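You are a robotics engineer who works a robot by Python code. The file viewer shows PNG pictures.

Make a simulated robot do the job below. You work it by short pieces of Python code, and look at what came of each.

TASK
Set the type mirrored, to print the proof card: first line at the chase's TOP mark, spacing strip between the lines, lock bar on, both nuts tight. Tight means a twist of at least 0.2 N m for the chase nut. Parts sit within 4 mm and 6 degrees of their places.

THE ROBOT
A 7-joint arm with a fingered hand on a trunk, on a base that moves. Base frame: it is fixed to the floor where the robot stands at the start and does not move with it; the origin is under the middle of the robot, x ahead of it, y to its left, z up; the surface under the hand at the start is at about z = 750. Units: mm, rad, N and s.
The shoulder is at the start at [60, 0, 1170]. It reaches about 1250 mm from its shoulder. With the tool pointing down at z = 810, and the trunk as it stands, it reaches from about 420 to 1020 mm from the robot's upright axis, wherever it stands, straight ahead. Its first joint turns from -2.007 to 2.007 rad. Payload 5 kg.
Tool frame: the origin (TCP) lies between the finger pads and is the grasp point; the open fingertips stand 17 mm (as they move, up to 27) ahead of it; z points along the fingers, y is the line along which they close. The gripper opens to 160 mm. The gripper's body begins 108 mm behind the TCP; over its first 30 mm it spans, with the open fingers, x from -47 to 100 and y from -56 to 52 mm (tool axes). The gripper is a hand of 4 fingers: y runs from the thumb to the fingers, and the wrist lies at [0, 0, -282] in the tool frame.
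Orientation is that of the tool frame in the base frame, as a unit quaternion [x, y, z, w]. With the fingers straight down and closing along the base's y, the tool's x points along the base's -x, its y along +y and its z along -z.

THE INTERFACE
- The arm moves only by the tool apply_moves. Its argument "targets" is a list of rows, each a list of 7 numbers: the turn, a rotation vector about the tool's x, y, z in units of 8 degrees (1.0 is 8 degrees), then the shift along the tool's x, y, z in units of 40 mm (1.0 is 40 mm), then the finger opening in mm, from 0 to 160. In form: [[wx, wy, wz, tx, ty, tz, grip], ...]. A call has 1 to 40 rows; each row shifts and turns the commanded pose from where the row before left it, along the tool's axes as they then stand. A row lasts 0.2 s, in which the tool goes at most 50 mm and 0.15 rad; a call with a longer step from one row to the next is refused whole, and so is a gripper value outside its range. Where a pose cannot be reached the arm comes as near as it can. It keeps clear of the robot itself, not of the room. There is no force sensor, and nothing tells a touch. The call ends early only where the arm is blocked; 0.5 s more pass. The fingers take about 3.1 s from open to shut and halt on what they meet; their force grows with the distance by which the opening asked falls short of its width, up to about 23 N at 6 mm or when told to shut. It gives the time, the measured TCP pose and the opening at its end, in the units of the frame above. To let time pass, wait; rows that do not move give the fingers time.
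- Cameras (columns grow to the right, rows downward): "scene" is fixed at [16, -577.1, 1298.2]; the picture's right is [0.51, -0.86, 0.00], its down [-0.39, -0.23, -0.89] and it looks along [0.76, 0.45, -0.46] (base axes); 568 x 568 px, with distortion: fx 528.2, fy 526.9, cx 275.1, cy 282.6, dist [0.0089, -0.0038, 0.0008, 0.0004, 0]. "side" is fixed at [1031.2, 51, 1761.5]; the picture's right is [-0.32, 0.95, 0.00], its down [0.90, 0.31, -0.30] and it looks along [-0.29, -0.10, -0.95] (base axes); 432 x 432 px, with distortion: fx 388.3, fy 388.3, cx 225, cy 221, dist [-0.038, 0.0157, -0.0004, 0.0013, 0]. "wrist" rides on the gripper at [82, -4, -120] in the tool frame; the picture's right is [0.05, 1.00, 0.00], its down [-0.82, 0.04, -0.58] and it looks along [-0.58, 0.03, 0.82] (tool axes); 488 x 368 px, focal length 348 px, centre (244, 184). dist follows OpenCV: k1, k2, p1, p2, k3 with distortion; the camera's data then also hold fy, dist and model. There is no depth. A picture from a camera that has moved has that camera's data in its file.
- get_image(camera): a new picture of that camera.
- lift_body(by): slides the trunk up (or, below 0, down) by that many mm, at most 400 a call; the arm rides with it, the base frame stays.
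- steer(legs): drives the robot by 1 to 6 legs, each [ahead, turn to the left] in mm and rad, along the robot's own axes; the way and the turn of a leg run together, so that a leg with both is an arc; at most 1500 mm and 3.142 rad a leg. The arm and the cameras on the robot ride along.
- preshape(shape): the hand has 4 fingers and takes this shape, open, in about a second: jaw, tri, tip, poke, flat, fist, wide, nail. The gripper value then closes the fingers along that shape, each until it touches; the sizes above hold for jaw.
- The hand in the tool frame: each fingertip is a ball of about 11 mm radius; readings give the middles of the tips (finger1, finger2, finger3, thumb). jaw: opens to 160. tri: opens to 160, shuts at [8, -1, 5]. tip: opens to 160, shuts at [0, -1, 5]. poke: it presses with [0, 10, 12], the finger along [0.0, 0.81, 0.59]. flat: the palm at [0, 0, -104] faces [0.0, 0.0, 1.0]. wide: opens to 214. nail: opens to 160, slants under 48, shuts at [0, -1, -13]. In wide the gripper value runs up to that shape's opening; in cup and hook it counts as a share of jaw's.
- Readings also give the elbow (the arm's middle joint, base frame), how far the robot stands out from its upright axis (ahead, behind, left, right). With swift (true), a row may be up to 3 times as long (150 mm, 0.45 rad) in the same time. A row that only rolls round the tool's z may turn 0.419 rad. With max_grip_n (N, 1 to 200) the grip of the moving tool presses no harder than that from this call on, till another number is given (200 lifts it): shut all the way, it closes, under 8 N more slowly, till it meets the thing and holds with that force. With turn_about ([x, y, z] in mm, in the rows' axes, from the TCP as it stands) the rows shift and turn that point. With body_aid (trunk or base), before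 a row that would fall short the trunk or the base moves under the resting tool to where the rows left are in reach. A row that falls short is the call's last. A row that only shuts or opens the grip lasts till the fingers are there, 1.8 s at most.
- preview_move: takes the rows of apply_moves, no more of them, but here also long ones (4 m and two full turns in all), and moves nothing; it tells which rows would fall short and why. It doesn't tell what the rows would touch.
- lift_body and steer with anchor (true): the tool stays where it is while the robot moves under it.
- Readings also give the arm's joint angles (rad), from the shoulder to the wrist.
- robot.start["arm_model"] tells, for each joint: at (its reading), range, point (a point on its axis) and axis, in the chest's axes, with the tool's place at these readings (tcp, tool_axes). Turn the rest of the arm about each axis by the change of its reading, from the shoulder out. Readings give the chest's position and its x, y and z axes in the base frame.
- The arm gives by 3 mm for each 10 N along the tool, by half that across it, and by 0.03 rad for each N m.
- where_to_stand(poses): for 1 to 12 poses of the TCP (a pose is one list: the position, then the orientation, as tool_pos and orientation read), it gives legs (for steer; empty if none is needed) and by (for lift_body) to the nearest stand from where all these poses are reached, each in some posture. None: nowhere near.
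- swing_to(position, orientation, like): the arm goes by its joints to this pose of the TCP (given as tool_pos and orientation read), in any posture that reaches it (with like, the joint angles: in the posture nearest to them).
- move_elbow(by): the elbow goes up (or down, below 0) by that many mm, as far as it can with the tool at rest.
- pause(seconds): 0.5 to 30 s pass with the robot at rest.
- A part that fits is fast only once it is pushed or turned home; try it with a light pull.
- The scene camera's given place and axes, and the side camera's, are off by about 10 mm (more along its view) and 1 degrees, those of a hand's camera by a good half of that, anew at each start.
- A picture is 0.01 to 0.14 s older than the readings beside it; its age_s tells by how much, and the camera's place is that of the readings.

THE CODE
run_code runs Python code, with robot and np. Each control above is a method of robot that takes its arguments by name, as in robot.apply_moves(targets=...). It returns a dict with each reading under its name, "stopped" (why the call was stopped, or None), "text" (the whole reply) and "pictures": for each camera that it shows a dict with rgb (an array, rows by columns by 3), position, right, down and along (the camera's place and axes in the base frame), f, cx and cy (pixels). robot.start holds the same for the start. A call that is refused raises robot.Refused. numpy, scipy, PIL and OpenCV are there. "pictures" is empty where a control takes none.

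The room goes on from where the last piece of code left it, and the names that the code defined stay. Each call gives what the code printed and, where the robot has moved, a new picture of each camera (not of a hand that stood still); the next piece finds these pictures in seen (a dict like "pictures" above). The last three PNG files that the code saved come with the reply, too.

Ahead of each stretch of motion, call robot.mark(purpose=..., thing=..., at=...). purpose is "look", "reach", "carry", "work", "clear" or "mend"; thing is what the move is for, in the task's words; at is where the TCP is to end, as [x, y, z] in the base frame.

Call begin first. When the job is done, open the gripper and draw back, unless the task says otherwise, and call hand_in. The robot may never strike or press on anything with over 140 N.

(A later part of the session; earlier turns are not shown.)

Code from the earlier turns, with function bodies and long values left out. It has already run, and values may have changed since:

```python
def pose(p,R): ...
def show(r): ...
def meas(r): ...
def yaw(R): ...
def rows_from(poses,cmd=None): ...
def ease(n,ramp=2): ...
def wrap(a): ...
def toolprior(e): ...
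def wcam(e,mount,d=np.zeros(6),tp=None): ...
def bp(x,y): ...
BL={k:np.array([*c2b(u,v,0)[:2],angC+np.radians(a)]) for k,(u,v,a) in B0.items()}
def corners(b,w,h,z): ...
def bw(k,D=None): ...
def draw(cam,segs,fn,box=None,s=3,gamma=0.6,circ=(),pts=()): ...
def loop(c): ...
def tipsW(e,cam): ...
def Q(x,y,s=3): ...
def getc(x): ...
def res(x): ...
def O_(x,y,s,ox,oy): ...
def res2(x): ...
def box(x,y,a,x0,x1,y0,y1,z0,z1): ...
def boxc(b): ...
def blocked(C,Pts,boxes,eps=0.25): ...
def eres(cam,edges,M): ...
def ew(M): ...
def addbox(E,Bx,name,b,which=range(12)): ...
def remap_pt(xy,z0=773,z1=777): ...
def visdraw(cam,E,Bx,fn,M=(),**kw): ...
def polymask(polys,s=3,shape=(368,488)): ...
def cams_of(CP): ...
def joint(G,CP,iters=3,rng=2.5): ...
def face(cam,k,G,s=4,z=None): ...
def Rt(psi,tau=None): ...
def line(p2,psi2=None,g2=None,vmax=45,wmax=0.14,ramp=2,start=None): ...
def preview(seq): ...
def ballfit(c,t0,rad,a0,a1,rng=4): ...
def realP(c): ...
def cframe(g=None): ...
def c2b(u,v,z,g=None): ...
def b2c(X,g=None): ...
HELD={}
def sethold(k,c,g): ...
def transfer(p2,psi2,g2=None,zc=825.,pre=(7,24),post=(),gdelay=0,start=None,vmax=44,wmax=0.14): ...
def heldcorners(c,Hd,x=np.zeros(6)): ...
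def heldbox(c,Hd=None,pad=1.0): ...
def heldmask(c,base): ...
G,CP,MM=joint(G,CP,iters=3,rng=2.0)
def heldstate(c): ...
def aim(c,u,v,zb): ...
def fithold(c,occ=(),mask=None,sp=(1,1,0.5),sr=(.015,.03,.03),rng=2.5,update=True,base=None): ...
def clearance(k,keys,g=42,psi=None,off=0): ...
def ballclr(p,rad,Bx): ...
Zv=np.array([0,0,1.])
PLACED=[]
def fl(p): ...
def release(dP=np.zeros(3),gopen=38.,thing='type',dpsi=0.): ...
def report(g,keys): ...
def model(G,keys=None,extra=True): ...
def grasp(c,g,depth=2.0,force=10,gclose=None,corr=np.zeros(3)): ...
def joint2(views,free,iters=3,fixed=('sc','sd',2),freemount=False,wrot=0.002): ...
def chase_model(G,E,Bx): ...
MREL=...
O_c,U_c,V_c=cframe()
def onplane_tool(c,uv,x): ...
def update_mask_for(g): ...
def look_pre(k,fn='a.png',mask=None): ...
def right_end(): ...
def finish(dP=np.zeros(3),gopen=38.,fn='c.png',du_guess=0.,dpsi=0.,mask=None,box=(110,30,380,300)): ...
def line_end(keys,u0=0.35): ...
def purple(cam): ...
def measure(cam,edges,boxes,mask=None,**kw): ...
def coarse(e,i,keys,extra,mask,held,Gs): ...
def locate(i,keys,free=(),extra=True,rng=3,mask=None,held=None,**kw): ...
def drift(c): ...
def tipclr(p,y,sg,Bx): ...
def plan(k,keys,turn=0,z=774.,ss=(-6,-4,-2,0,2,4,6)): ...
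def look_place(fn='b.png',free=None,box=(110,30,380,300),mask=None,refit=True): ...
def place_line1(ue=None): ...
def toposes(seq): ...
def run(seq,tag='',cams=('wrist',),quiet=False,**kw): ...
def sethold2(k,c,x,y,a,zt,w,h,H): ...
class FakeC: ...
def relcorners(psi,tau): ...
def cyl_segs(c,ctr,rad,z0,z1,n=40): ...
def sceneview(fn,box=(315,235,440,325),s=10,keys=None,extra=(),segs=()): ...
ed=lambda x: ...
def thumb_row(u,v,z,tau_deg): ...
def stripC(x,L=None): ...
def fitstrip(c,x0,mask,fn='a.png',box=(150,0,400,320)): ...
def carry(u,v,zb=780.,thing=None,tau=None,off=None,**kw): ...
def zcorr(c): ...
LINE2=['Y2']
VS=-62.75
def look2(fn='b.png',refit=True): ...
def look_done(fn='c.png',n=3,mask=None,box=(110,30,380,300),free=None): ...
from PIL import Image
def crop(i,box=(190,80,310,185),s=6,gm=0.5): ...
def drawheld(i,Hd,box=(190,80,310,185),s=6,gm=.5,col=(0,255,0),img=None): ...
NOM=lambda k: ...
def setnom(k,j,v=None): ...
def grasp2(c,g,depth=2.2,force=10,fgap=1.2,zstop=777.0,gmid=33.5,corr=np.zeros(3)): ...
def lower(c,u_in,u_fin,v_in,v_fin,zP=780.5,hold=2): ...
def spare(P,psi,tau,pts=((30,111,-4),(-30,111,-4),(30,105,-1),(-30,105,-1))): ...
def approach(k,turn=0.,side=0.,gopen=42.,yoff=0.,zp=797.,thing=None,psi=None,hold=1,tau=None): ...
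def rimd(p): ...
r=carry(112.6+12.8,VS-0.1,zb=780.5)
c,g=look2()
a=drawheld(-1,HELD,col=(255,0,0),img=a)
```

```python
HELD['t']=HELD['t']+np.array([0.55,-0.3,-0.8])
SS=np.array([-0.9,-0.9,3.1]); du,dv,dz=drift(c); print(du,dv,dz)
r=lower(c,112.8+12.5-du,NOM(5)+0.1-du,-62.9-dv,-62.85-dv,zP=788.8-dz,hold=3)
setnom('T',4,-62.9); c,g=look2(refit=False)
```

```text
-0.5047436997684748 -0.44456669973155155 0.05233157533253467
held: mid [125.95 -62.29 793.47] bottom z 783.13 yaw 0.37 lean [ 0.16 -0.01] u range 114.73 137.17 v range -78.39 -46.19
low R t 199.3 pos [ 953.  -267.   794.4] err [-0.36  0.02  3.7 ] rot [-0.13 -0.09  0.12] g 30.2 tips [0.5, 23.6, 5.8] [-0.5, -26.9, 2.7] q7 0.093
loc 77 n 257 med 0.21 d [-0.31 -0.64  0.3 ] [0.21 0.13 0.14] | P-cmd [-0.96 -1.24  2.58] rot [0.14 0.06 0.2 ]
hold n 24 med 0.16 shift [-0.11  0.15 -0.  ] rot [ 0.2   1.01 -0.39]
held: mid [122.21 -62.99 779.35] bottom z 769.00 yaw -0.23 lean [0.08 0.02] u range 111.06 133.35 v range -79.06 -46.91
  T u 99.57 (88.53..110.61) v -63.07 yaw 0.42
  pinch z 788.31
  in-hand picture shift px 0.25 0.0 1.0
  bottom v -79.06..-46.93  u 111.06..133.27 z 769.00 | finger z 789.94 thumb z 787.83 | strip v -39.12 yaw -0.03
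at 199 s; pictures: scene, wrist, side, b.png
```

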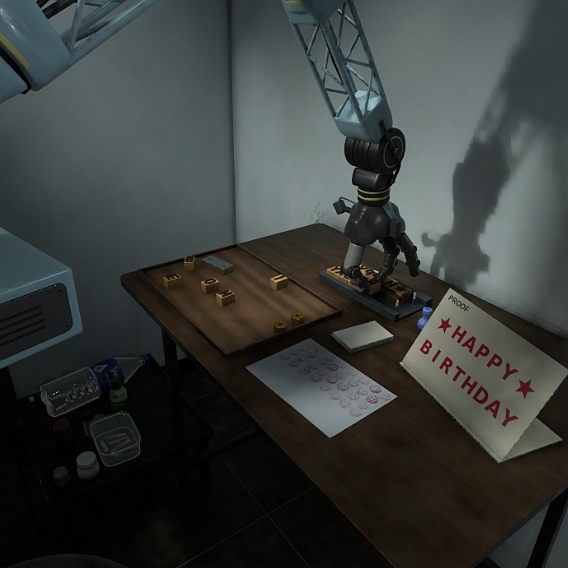

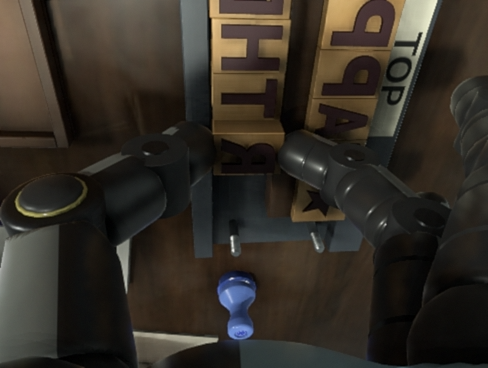

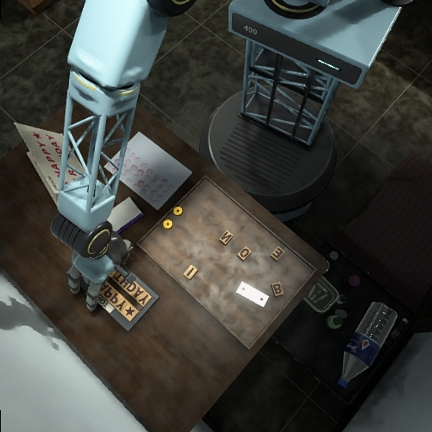

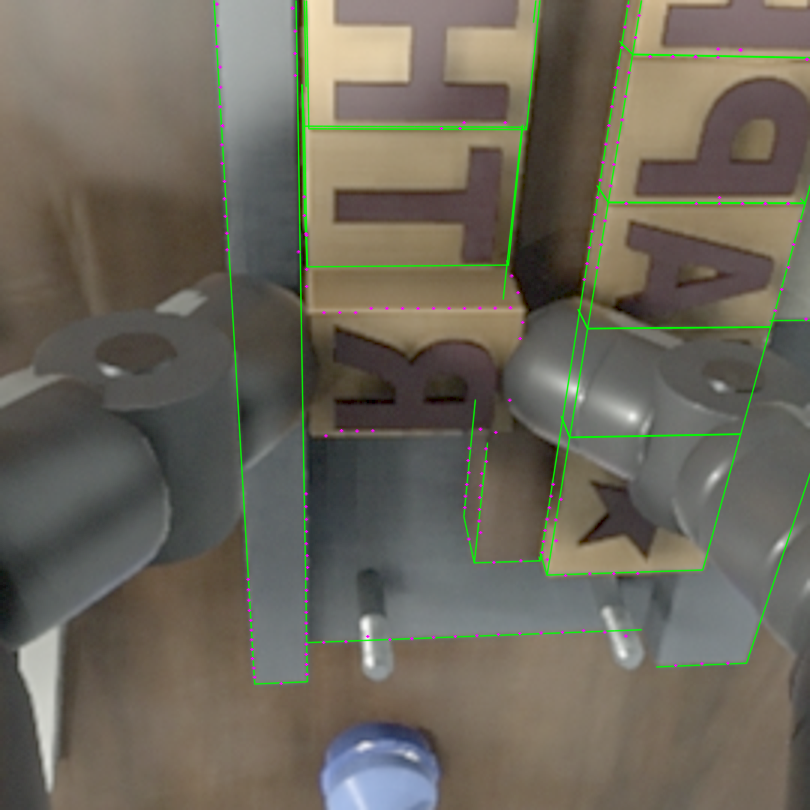

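```python
setnom('T',4,-63.0)
c,g=finish(gopen=37.); LINE2.append('R')
```

```text
release t 200.8 pos [ 953.3 -266.7  794.3] err [-0.06  0.32  3.6 ] rot [ 0.03 -0.13  0.13] g 37.3 tips [-0.1, 27.8, 6.5] [0.0, -31.0, 3.9] q7 0.093
loc 78 n 272 med 0.28 d [-0.59 -1.58  0.17] [0.41 0.01 0.2 ] | P-cmd [-1.05 -1.92  2.35] rot [ 0.4  -0.09  0.26]
  H1 u 77.60 (66.56..88.64) v -62.61 yaw -0.11
  T u 100.62 (89.58..111.66) v -62.48 yaw 1.53
  R u 122.84 (111.80..133.88) v -63.19 yaw 1.43
at 201 s; pictures: scene, wrist, side, c.png
```

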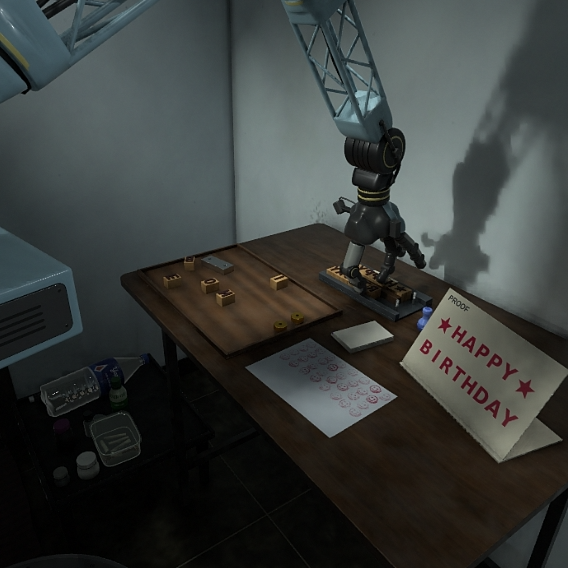

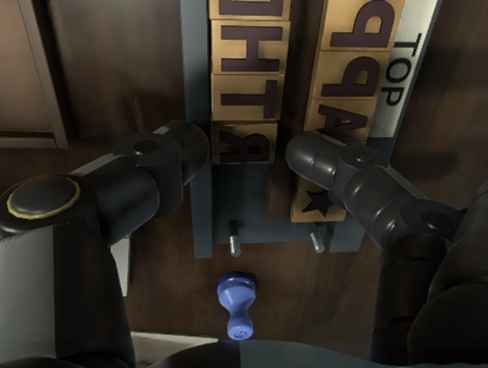

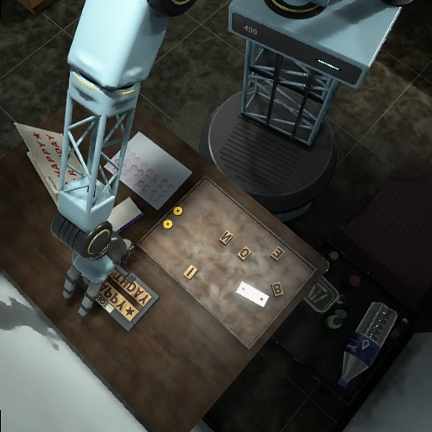

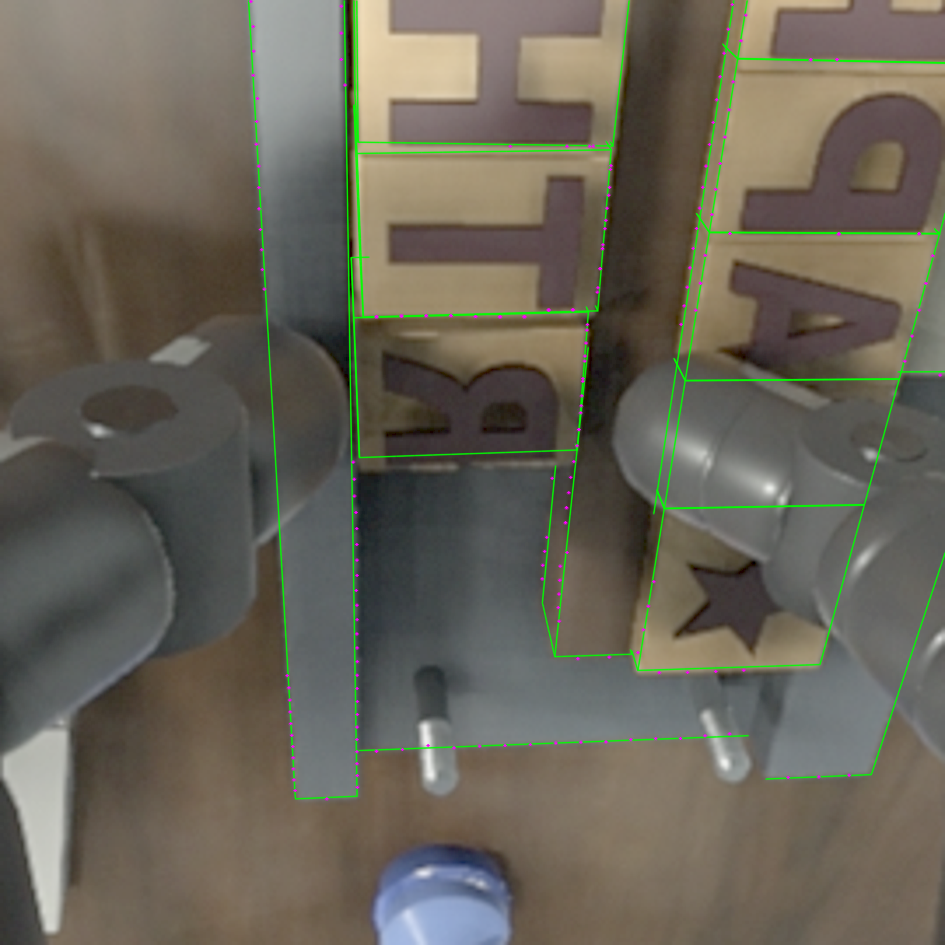

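```python
G['Rx'],G['Ry']=c2b(125.4,-63.0,0)[:2]
c,g=look_done('c.png')
OFF=np.array([-1.0,0.9,2.4])
r=approach('I',side=0.,gopen=40.,tau=np.radians(-7),zp=798.); c,g=look_pre('I'); print(r['joint angles'], r['fingertips'])
```

```text
loc 78 n 257 med 0.27 d [-0.57 -1.49  0.27] [0.44 0.04 0.19] | P-cmd [-1.03 -1.83  2.45] rot [ 0.43 -0.06  0.25]
  H1 u 77.60 (66.56..88.64) v -62.61 yaw -0.25
  T u 100.87 (89.83..111.91) v -62.47 yaw 0.15
  R u 125.25 (114.21..136.29) v -63.36 yaw 1.73
pre I t 203.1 pos [891.6 -79.7 804.7] err [-1.87  0.74  4.14] rot [-0.21 -0.05 -0.09] g 39.6 tips [0.1, 30.6, 7.0] [-0.4, -31.7, 4.0] q7 0.302
loc 79 n 91 med 0.17 d [-0.34 -0.9   0.03] [0.02 0.01 0.06] | P-cmd [-1.82 -0.85  3.5 ] rot [-0.16 -0.05 -0.02]
  moved by [-0.05, 0.04] 0.31
[-0.18, 0.81, -0.061, 1.895, 0.009, 0.318, 0.302] [[29.0, 121.7, -12.2], [0.1, 30.6, 7.0], [-29.8, 124.7, -15.6], [-0.4, -31.7, 4.0]]
at 203 s; pictures: scene, wrist, side, c.png, a.png
```

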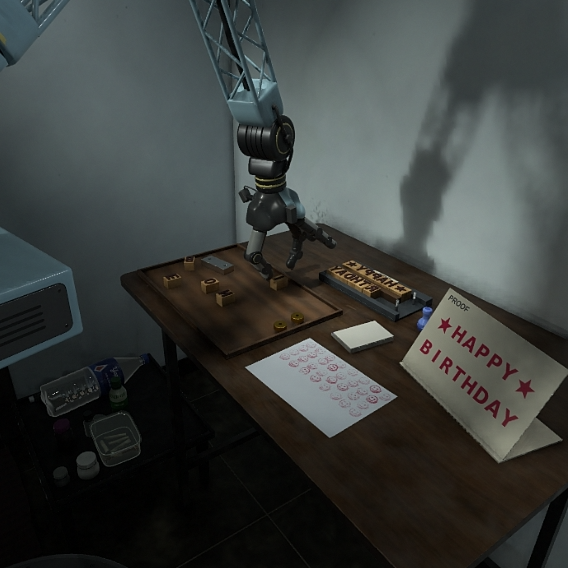

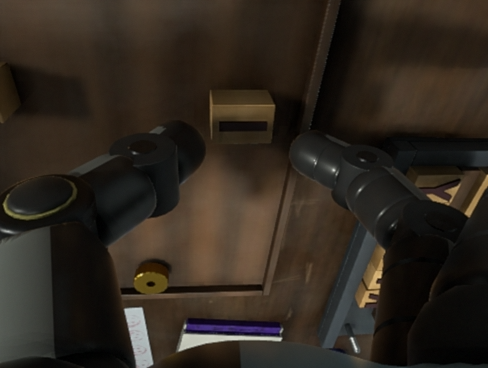

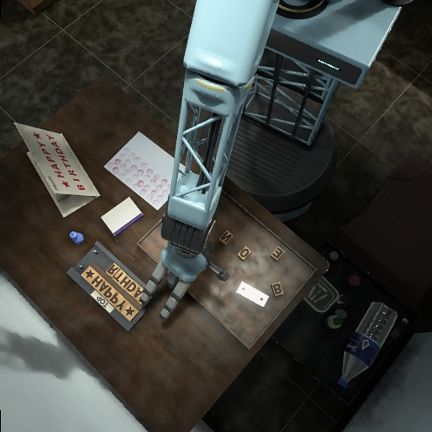

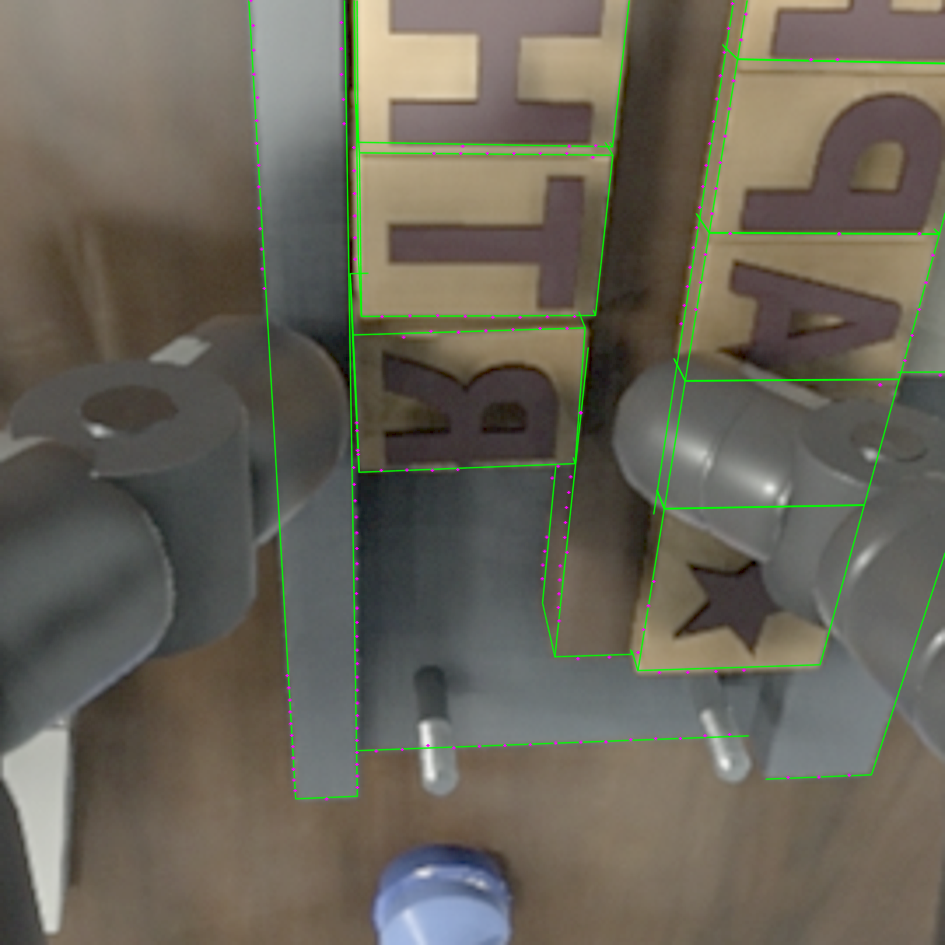

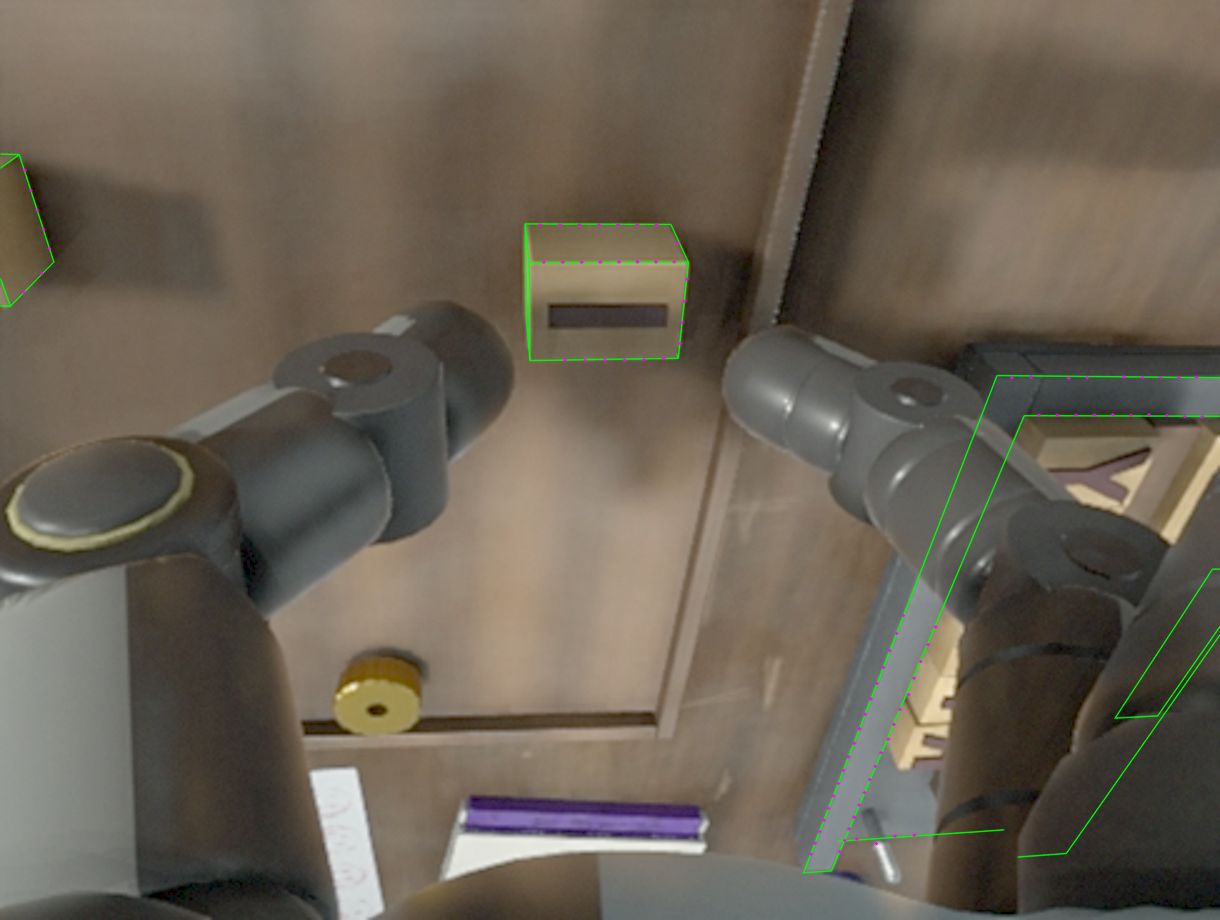

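```python
r,c,g=grasp(c,g,depth=2.4,corr=np.array([-0.3,-0.2,0.0])); print(r['grip_width'], r['fingertips'])
Image.fromarray(drawheld(-1,HELD)).save('d.png')
```

```text
grip I t 205.5 pos [894.1 -79.8 775.6] err [ 0.16 -0.95  0.84] rot [-0.14 -0.14 -0.4 ] g 30.7 tips [0.3, 23.9, 4.6] [0.4, -26.8, 3.2] q7 0.302
loc 80 n 44 med 0.17 d [ 0.04 -0.37  0.01] [ 0.21 -0.1  -0.01] | P-cmd [-0.28 -1.43  1.76] rot [ 0.06 -0.17 -0.26]
  pushed by [1.02, -0.74] -0.35  depth 4.14
in hand: top centre [-0.04  0.29  0.86]
30.7 [[30.3, 112.6, -6.1], [0.3, 23.9, 4.6], [-29.7, 112.6, -5.0], [0.4, -26.8, 3.2]]
at 206 s; pictures: scene, wrist, side, d.png
```

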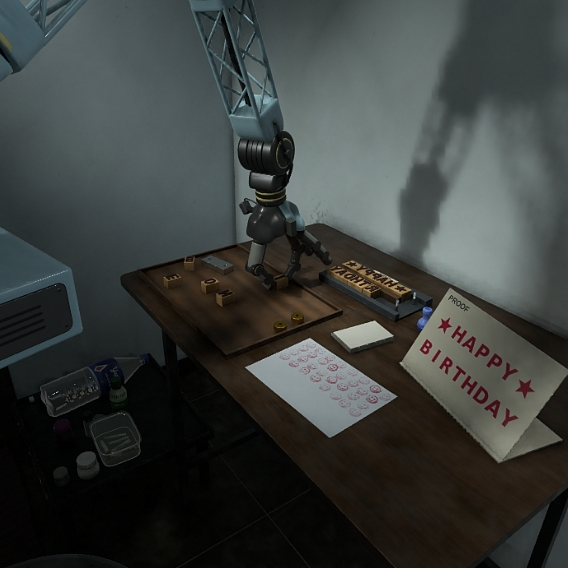

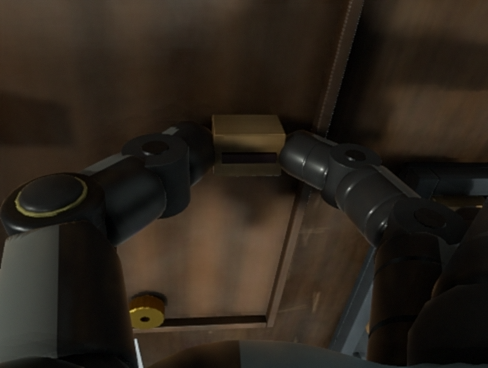

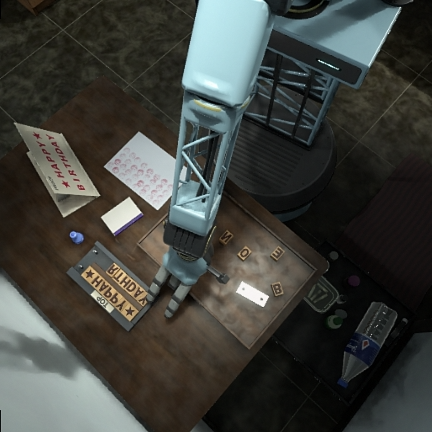

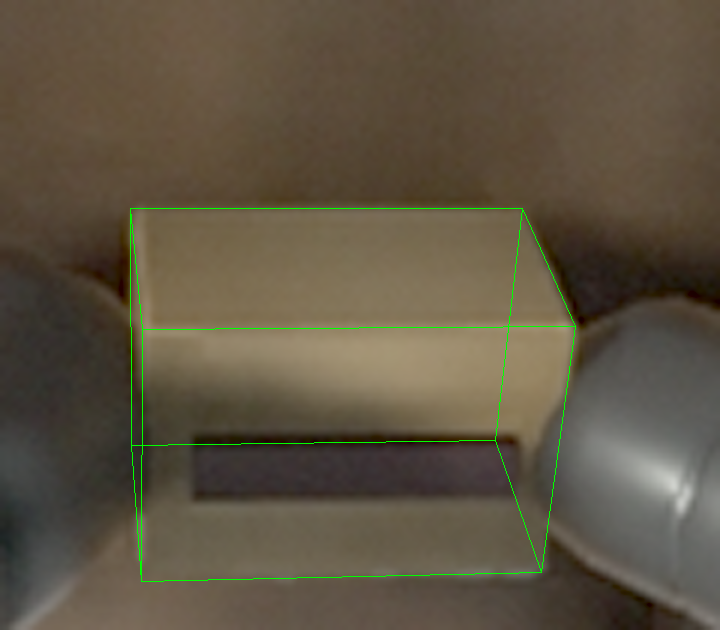

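```python
OFFC=np.array([-0.3,-1.2,1.8])
r=carry(136.6+12.6,VS-0.1,zb=781.); print(r['grip_width'],r['joint angles']); c,g=look2()
a=drawheld(-1,HELD['0']); a=drawheld(-1,HELD,col=(255,0,0),img=a); Image.fromarray(np.hstack([crop(-2),a])).save('d.png')
```

```text
hover I t 208.2 pos [ 941.9 -292.1  802.8] err [-0.57  0.29  2.1 ] rot [-0.3  -0.05  0.11] g 30.8 tips [0.3, 23.9, 4.6] [0.4, -26.8, 3.2] q7 0.045
30.8 [0.159, 0.92, 0.0, 1.621, -0.019, 0.476, 0.045]
loc 81 n 213 med 0.22 d [-0.71 -0.74 -0.83] [0.43 0.12 0.36] | P-cmd [-1.14 -1.29  0.88] rot [0.19 0.12 0.42]
hold n 42 med 0.12 shift [ 0.31  0.14 -0.18] rot [ 0.33 -0.65  0.18]
held: mid [149.37 -63.54 790.61] bottom z 780.27 yaw 0.17 lean [-0.22  0.23] u range 138.17 160.56 v range -79.71 -47.37
  R u 124.99 (113.94..136.03) v -63.17 yaw 1.91
  pinch z 796.62
  bottom v -79.71..-47.61  u 138.40..160.56 z 780.27 | finger z 799.85 thumb z 795.23 | strip v -39.09 yaw -0.05
at 208 s; pictures: scene, wrist, side, b.png, d.png
```

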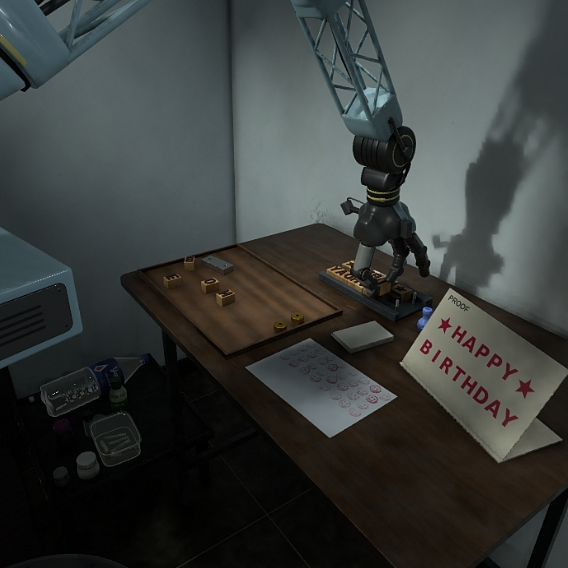

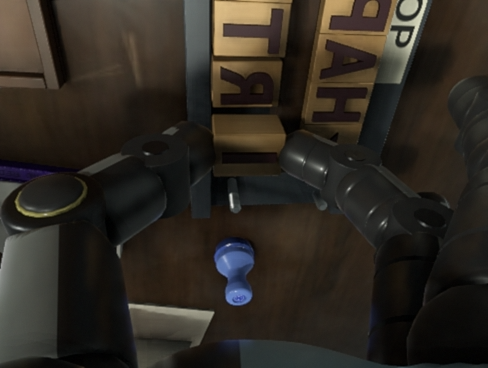

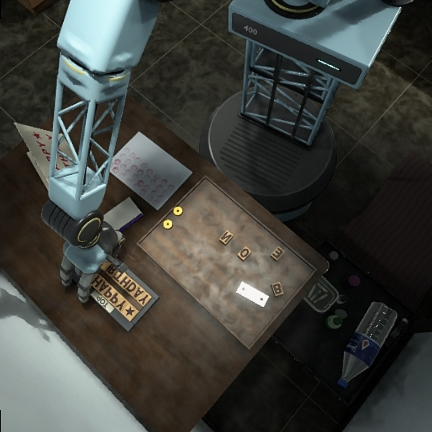

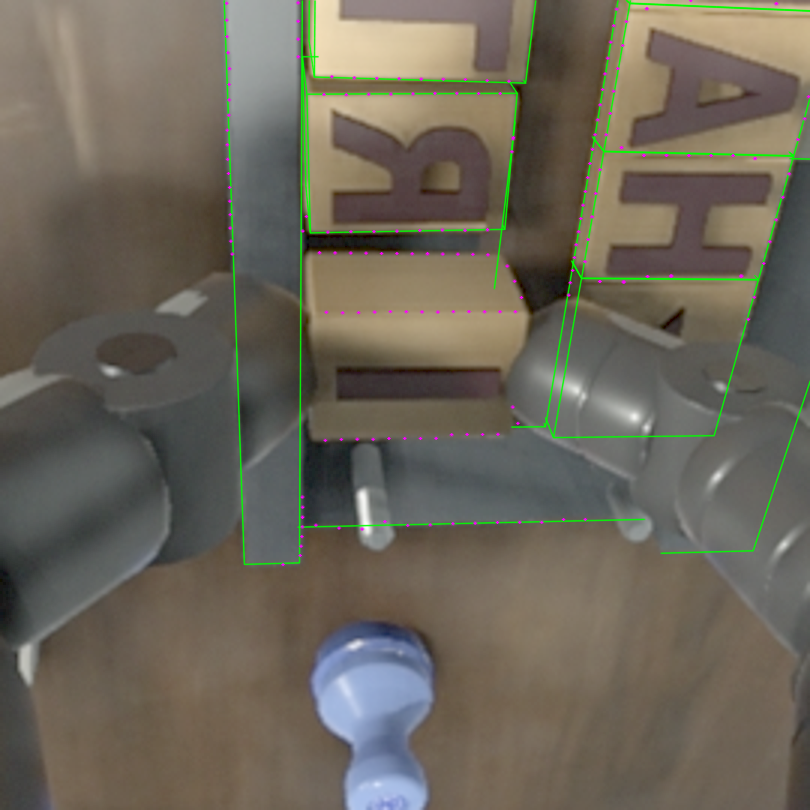

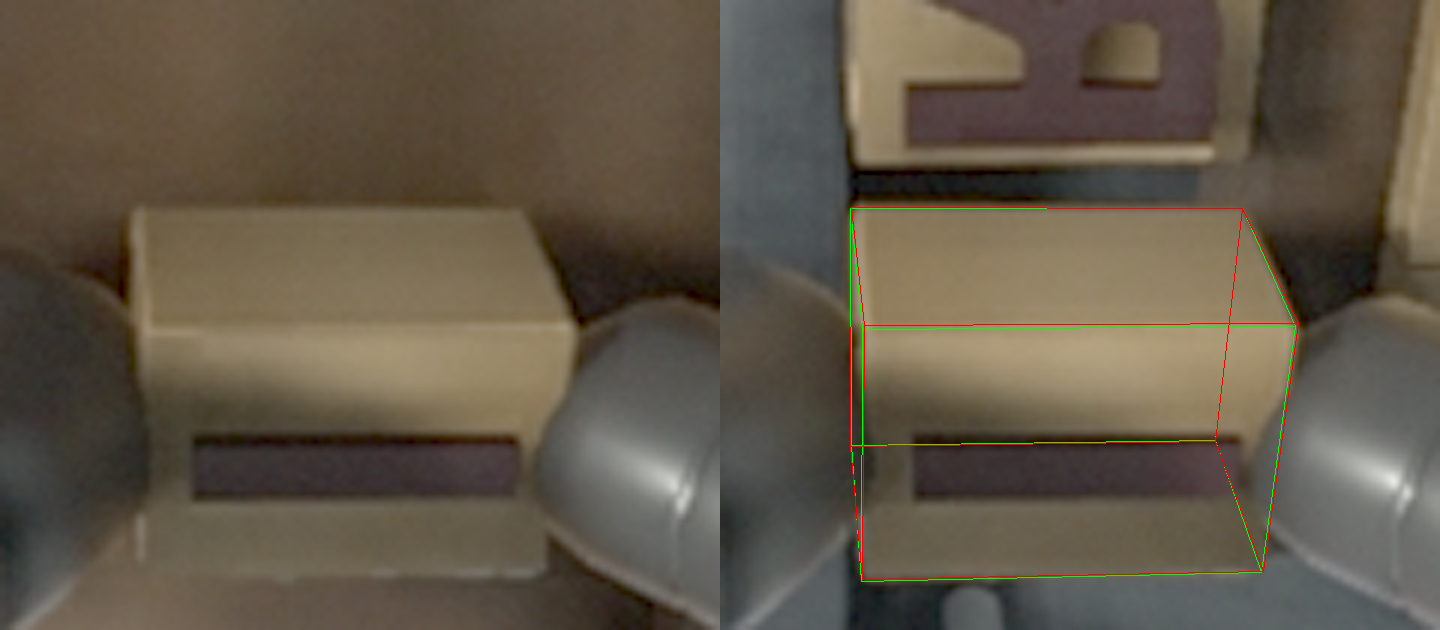

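```python
SS=np.array([-0.8,-1.2,1.6]); du,dv,dz=drift(c); print(du,dv,dz)
r=lower(c,136.4+12.5-du,NOM(6)+0.1-du,-62.85-dv,-62.8-dv,zP=787.5-dz,hold=3)
setnom('T',4,-62.6); setnom('R',5,-63.1); c,g=look2(refit=False)
```

```text
-0.14775958412280196 0.20024123426247137 0.5045758891276092
held: mid [149.37 -63.54 790.61] bottom z 780.27 yaw 0.17 lean [-0.22  0.23] u range 138.17 160.56 v range -79.71 -47.37
low I t 210.0 pos [ 944.9 -288.1  793.8] err [ 0.01 -0.2   2.72] rot [-0.27 -0.06 -0.3 ] g 30.8 tips [0.3, 23.9, 4.6] [0.4, -26.8, 3.2] q7 0.059
loc 82 n 215 med 0.16 d [-0.47 -0.29  0.2 ] [0.13 0.12 0.09] | P-cmd [-0.68 -1.16  2.67] rot [-0.1   0.11 -0.08]
hold n 30 med 0.12 shift [-0.11 -0.07 -0.09] rot [-0.96 -0.4  -0.58]
held: mid [144.03 -62.6  782.78] bottom z 772.44 yaw -0.50 lean [-0.32  0.19] u range 132.69 155.37 v range -78.82 -46.39
  R u 121.90 (110.86..132.94) v -63.29 yaw 0.31
  pinch z 788.79
  in-hand picture shift px 2.0 0.0 1.0
  bottom v -78.82..-46.58  u 133.01..155.37 z 772.44 | finger z 792.07 thumb z 787.34 | strip v -39.14 yaw -0.21
at 210 s; pictures: scene, wrist, side, b.png
```

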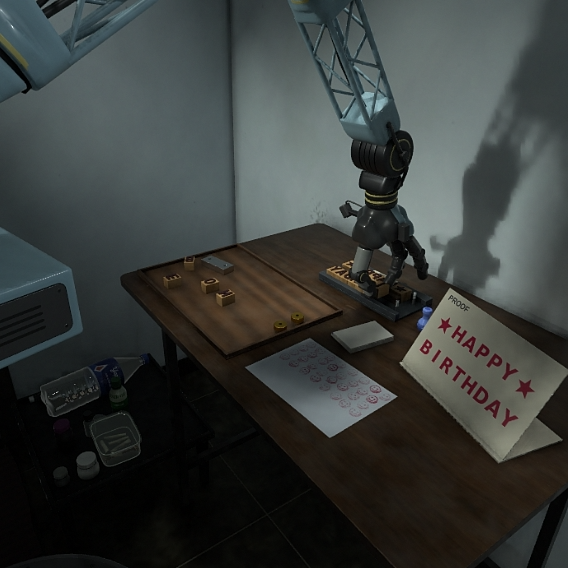

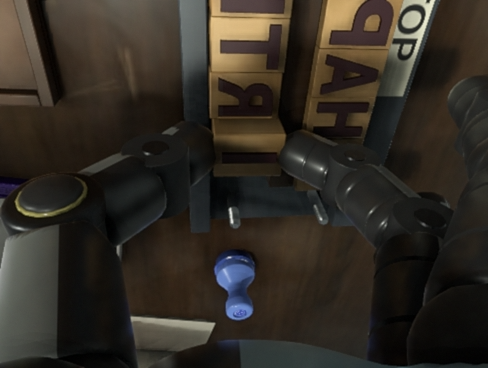

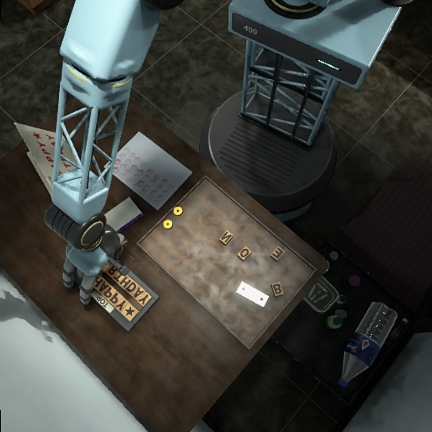

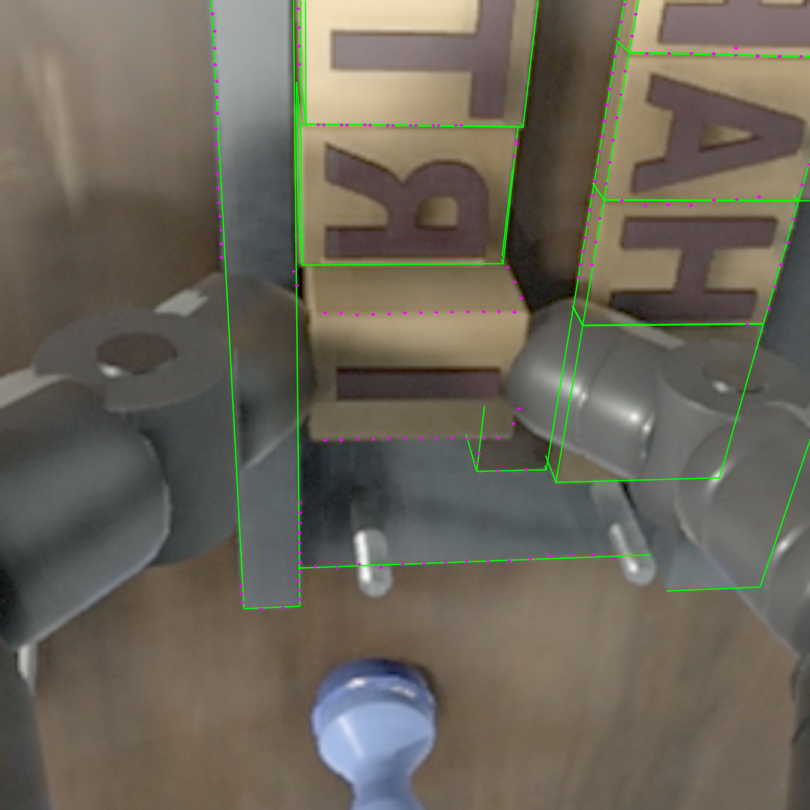

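```python
c,g=finish(dP=-0.15*V_c-1.8*Zv+0.15*U_c,gopen=37.); LINE2.append('I')
```

```text
release t 211.5 pos [ 945.2 -287.7  790.8] err [0.51 0.28 1.52] rot [-0.27 -0.06 -0.3 ] g 36.0 tips [0.0, 27.0, 6.5] [0.2, -30.0, 4.1] q7 0.059
loc 83 n 242 med 0.27 d [-0.26 -0.9   0.35] [0.03 0.18 0.  ] | P-cmd [-0.13 -1.46  2.41] rot [-0.16  0.17 -0.18]
  T u 99.98 (88.94..111.02) v -62.60 yaw 0.07
  R u 122.28 (111.24..133.32) v -63.08 yaw -0.83
  I u 145.09 (134.05..156.13) v -63.16 yaw 2.18
at 211 s; pictures: scene, wrist, side, c.png
```

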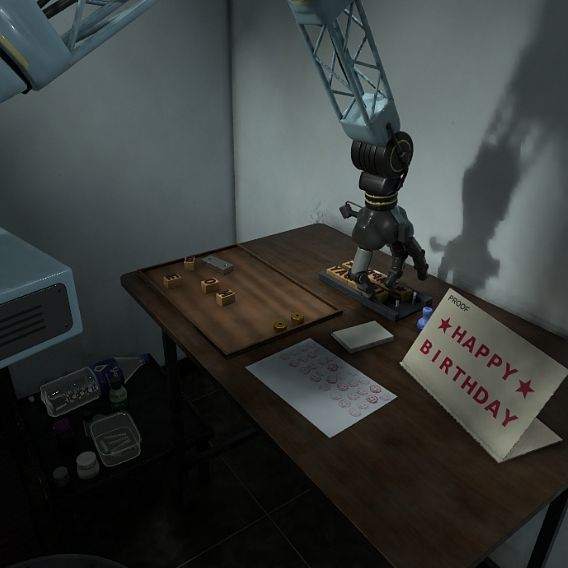

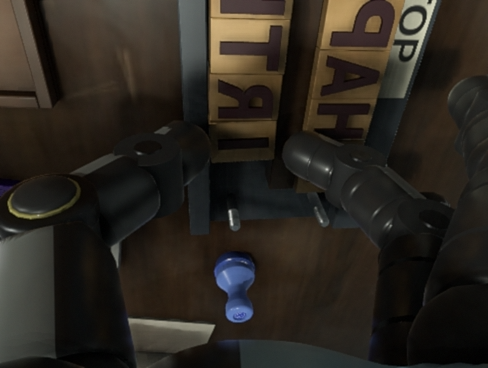

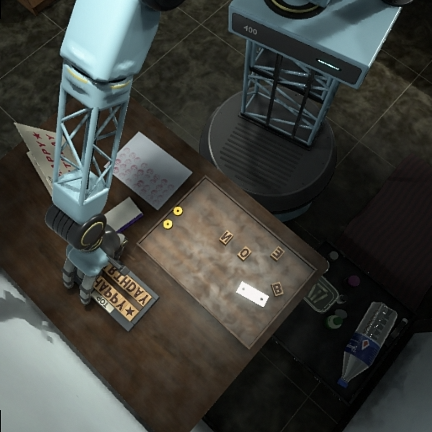

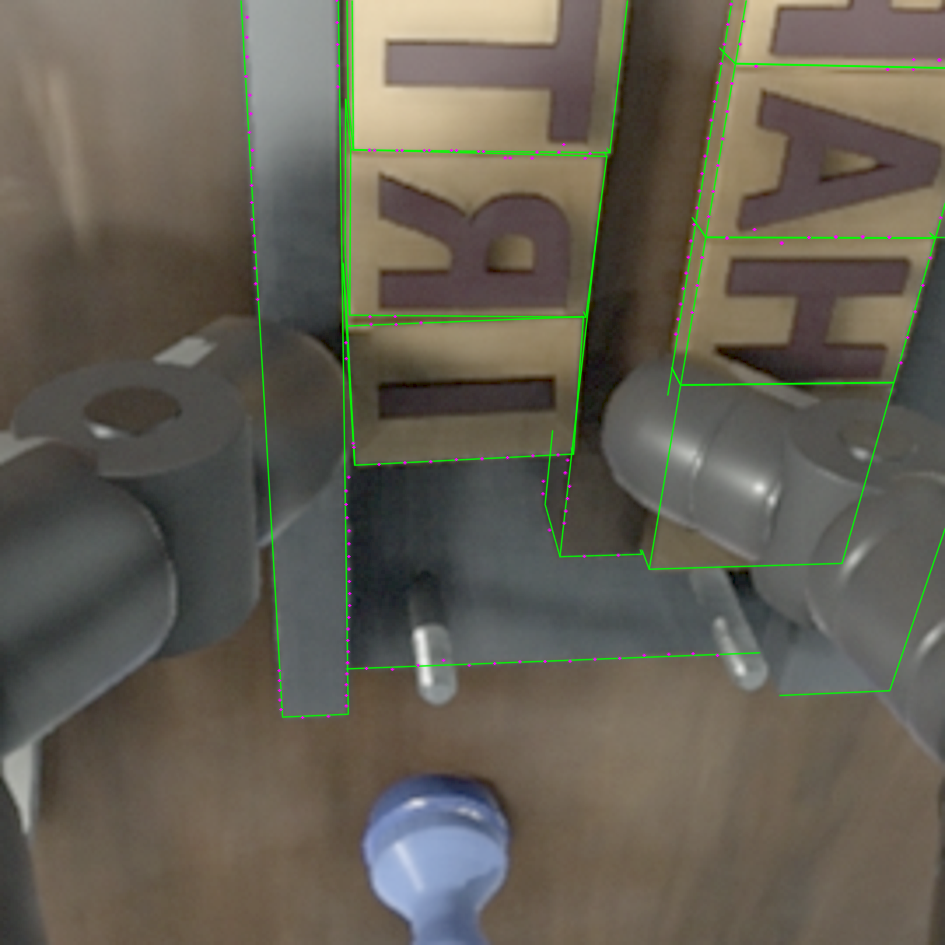

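```python
OFF=np.array([-0.5,0.3,2.2])
left=[q for q in BL if q not in PLACED]; print(plan('B',left,0,ss=(-1,0)))
r=approach('B',side=-0.5,gopen=40.,tau=np.radians(-6),zp=798.); c,g=look_pre('B'); print(r['joint angles'], r['fingertips'])
```

```text
[(-1, [5.0, 5.0, 5.0, 5.0]), (0, [5.0, 5.0, 5.0, 5.0])]
pre B t 215.1 pos [865.2 143.5 802.8] err [ 0.49 -0.04  2.03] rot [-0.04 -0.22 -0.13] g 38.9 tips [0.6, 29.8, 6.8] [0.7, -31.3, 4.2] q7 -0.141
loc 84 n 122 med 0.13 d [-0.82 -0.    0.81] [-0.11 -0.63  0.15] | P-cmd [-0.76 -0.18  3.04] rot [-0.19 -0.77  0.11]
  moved by [-0.1, -0.63] -0.43
[-0.311, 0.817, 0.171, 1.897, -0.262, 0.346, -0.141] [[29.8, 123.1, -13.8], [0.6, 29.8, 6.8], [-29.1, 125.5, -15.4], [0.7, -31.3, 4.2]]
at 215 s; pictures: scene, wrist, side, a.png
```

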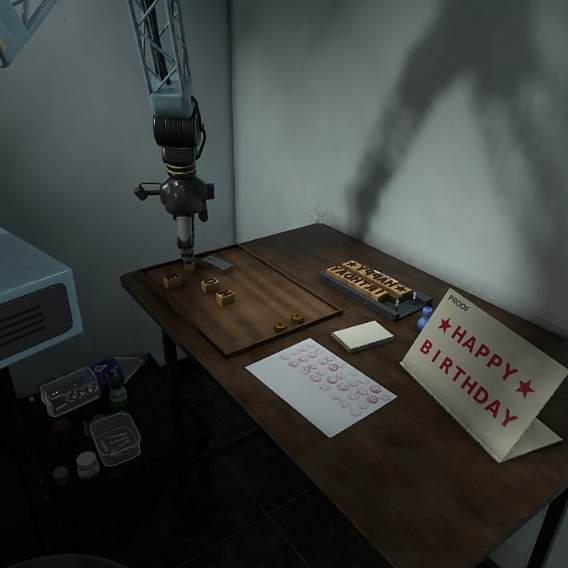

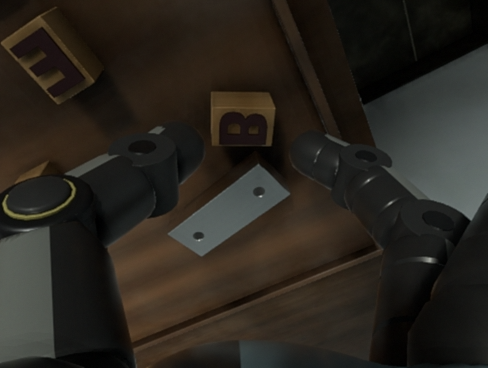

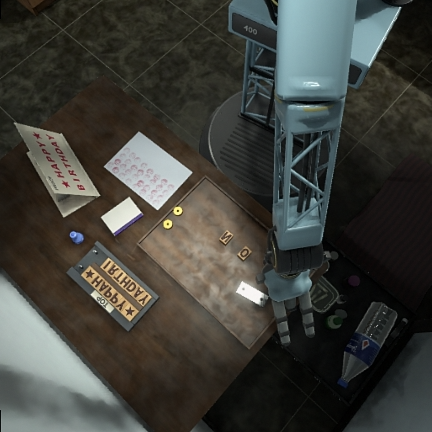

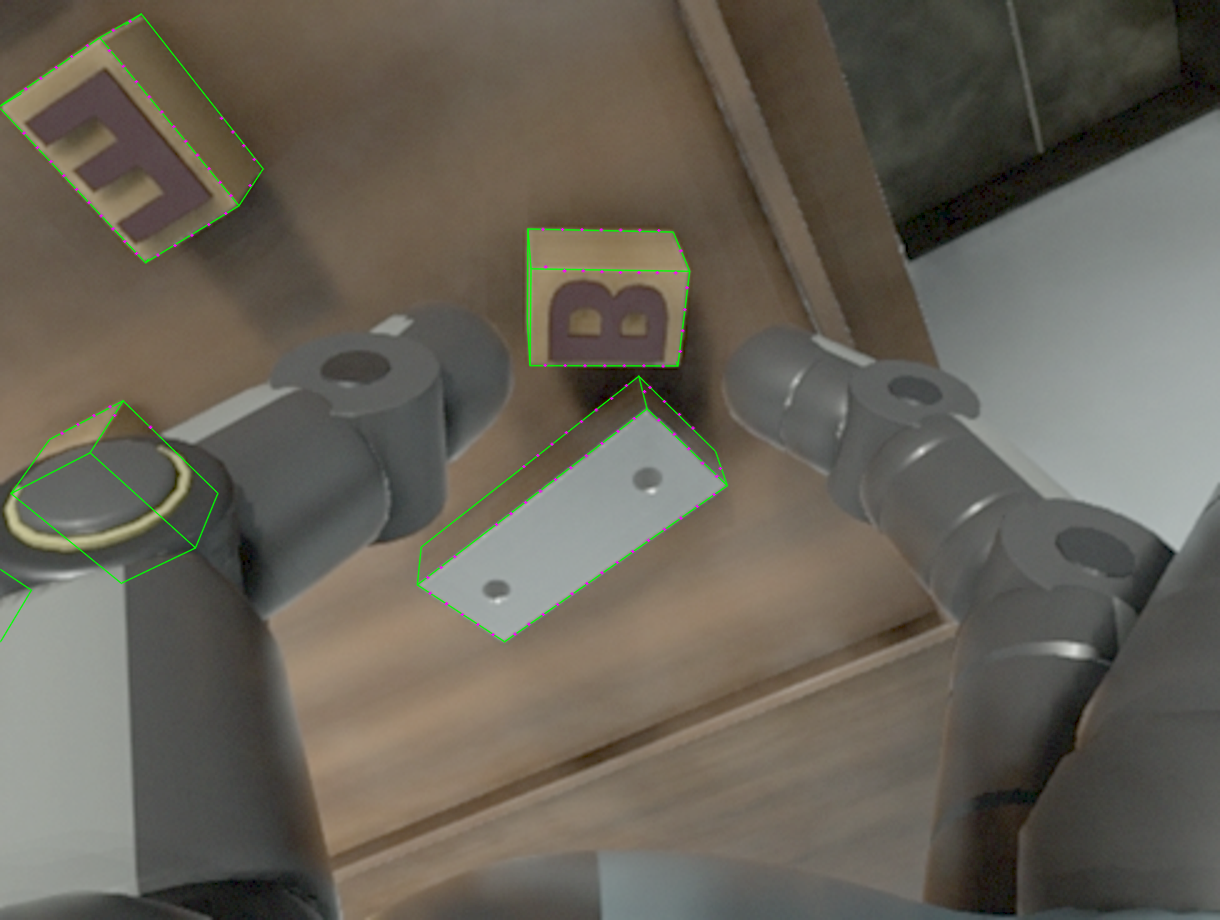

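```python
r,c,g=grasp(c,g,depth=2.1,corr=np.array([0,0,0.2])); print(r['grip_width'], r['fingertips'])
Image.fromarray(drawheld(-1,HELD)).save('d.png')
```

```text
grip B t 217.4 pos [866.4 143.8 778.5] err [1.54 0.41 2.78] rot [-0.02  0.05  0.08] g 28.7 tips [0.1, 23.3, 6.7] [0.1, -27.6, 4.3] q7 -0.131
loc 85 n 137 med 0.18 d [-0.43  0.76  0.58] [-0.09 -0.66  0.2 ] | P-cmd [0.16 0.84 3.17] rot [-0.12 -0.7   0.25]
  pushed by [0.3, -0.15] -0.87  depth 1.78
in hand: top centre [-0.13 -0.97  3.1 ]
28.7 [[29.7, 110.4, -3.2], [0.1, 23.3, 6.7], [-29.6, 111.5, -3.8], [0.1, -27.6, 4.3]]
at 217 s; pictures: scene, wrist, side, d.png
```

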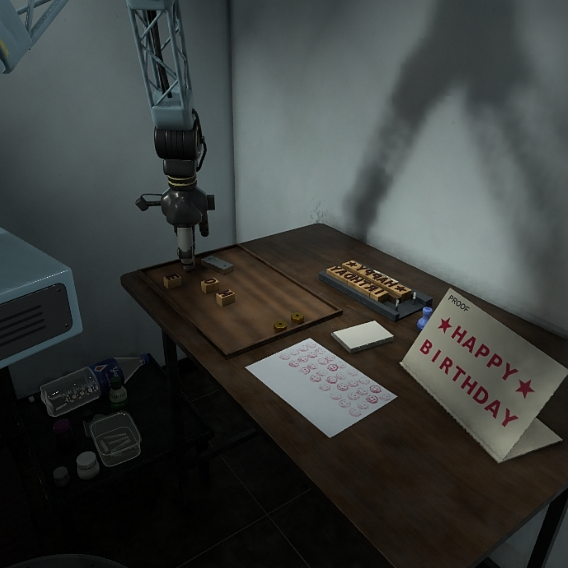

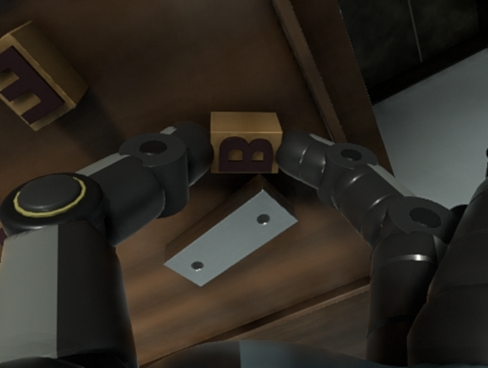

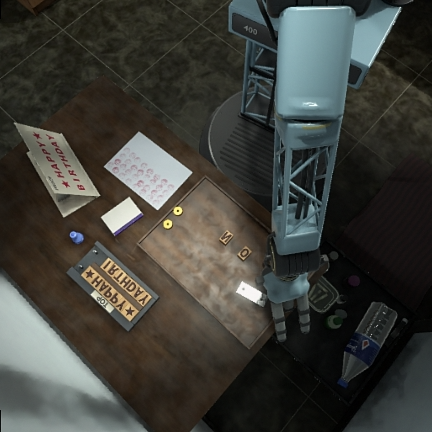

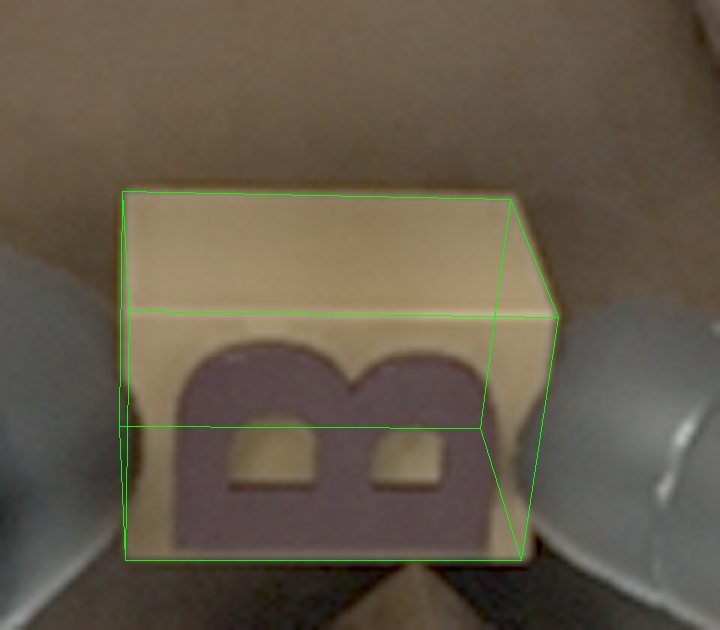

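```python
OFFC=np.array([-0.6,-1.2,1.9])
r=carry(156.7+12.4,VS-0.1,zb=781.); print(r['grip_width'],r['joint angles']); c,g=look2()
a=drawheld(-1,HELD['0']); a=drawheld(-1,HELD,col=(255,0,0),img=a); Image.fromarray(np.hstack([crop(-2),a])).save('d.png')
```

```text
hover B t 220.9 pos [ 937.1 -310.9  805.4] err [0.82 0.47 2.44] rot [-0.05 -0.1  -0.06] g 28.0 tips [0.1, 23.3, 6.7] [0.1, -27.6, 4.3] q7 0.003
28.0 [0.197, 0.923, 0.012, 1.6, -0.019, 0.511, 0.003]
loc 86 n 211 med 0.17 d [-0.16 -1.49 -0.15] [0.38 0.19 0.01] | P-cmd [-0.15 -1.99  2.42] rot [ 0.32  0.16 -0.04]
hold n 45 med 0.32 shift [-0.28  0.17  1.35] rot [-0.11  0.43 -1.21]
held: mid [169.94 -61.75 790.53] bottom z 780.19 yaw 1.20 lean [0.37 0.25] u range 158.38 181.50 v range -78.13 -45.38
  I u 144.89 (133.85..155.93) v -63.50 yaw 2.41
  pinch z 800.41
  bottom v -78.13..-45.62  u 158.38..181.13 z 780.19 | finger z 801.05 thumb z 798.35 | strip v -39.12 yaw -0.13
at 221 s; pictures: scene, wrist, side, b.png, d.png
```

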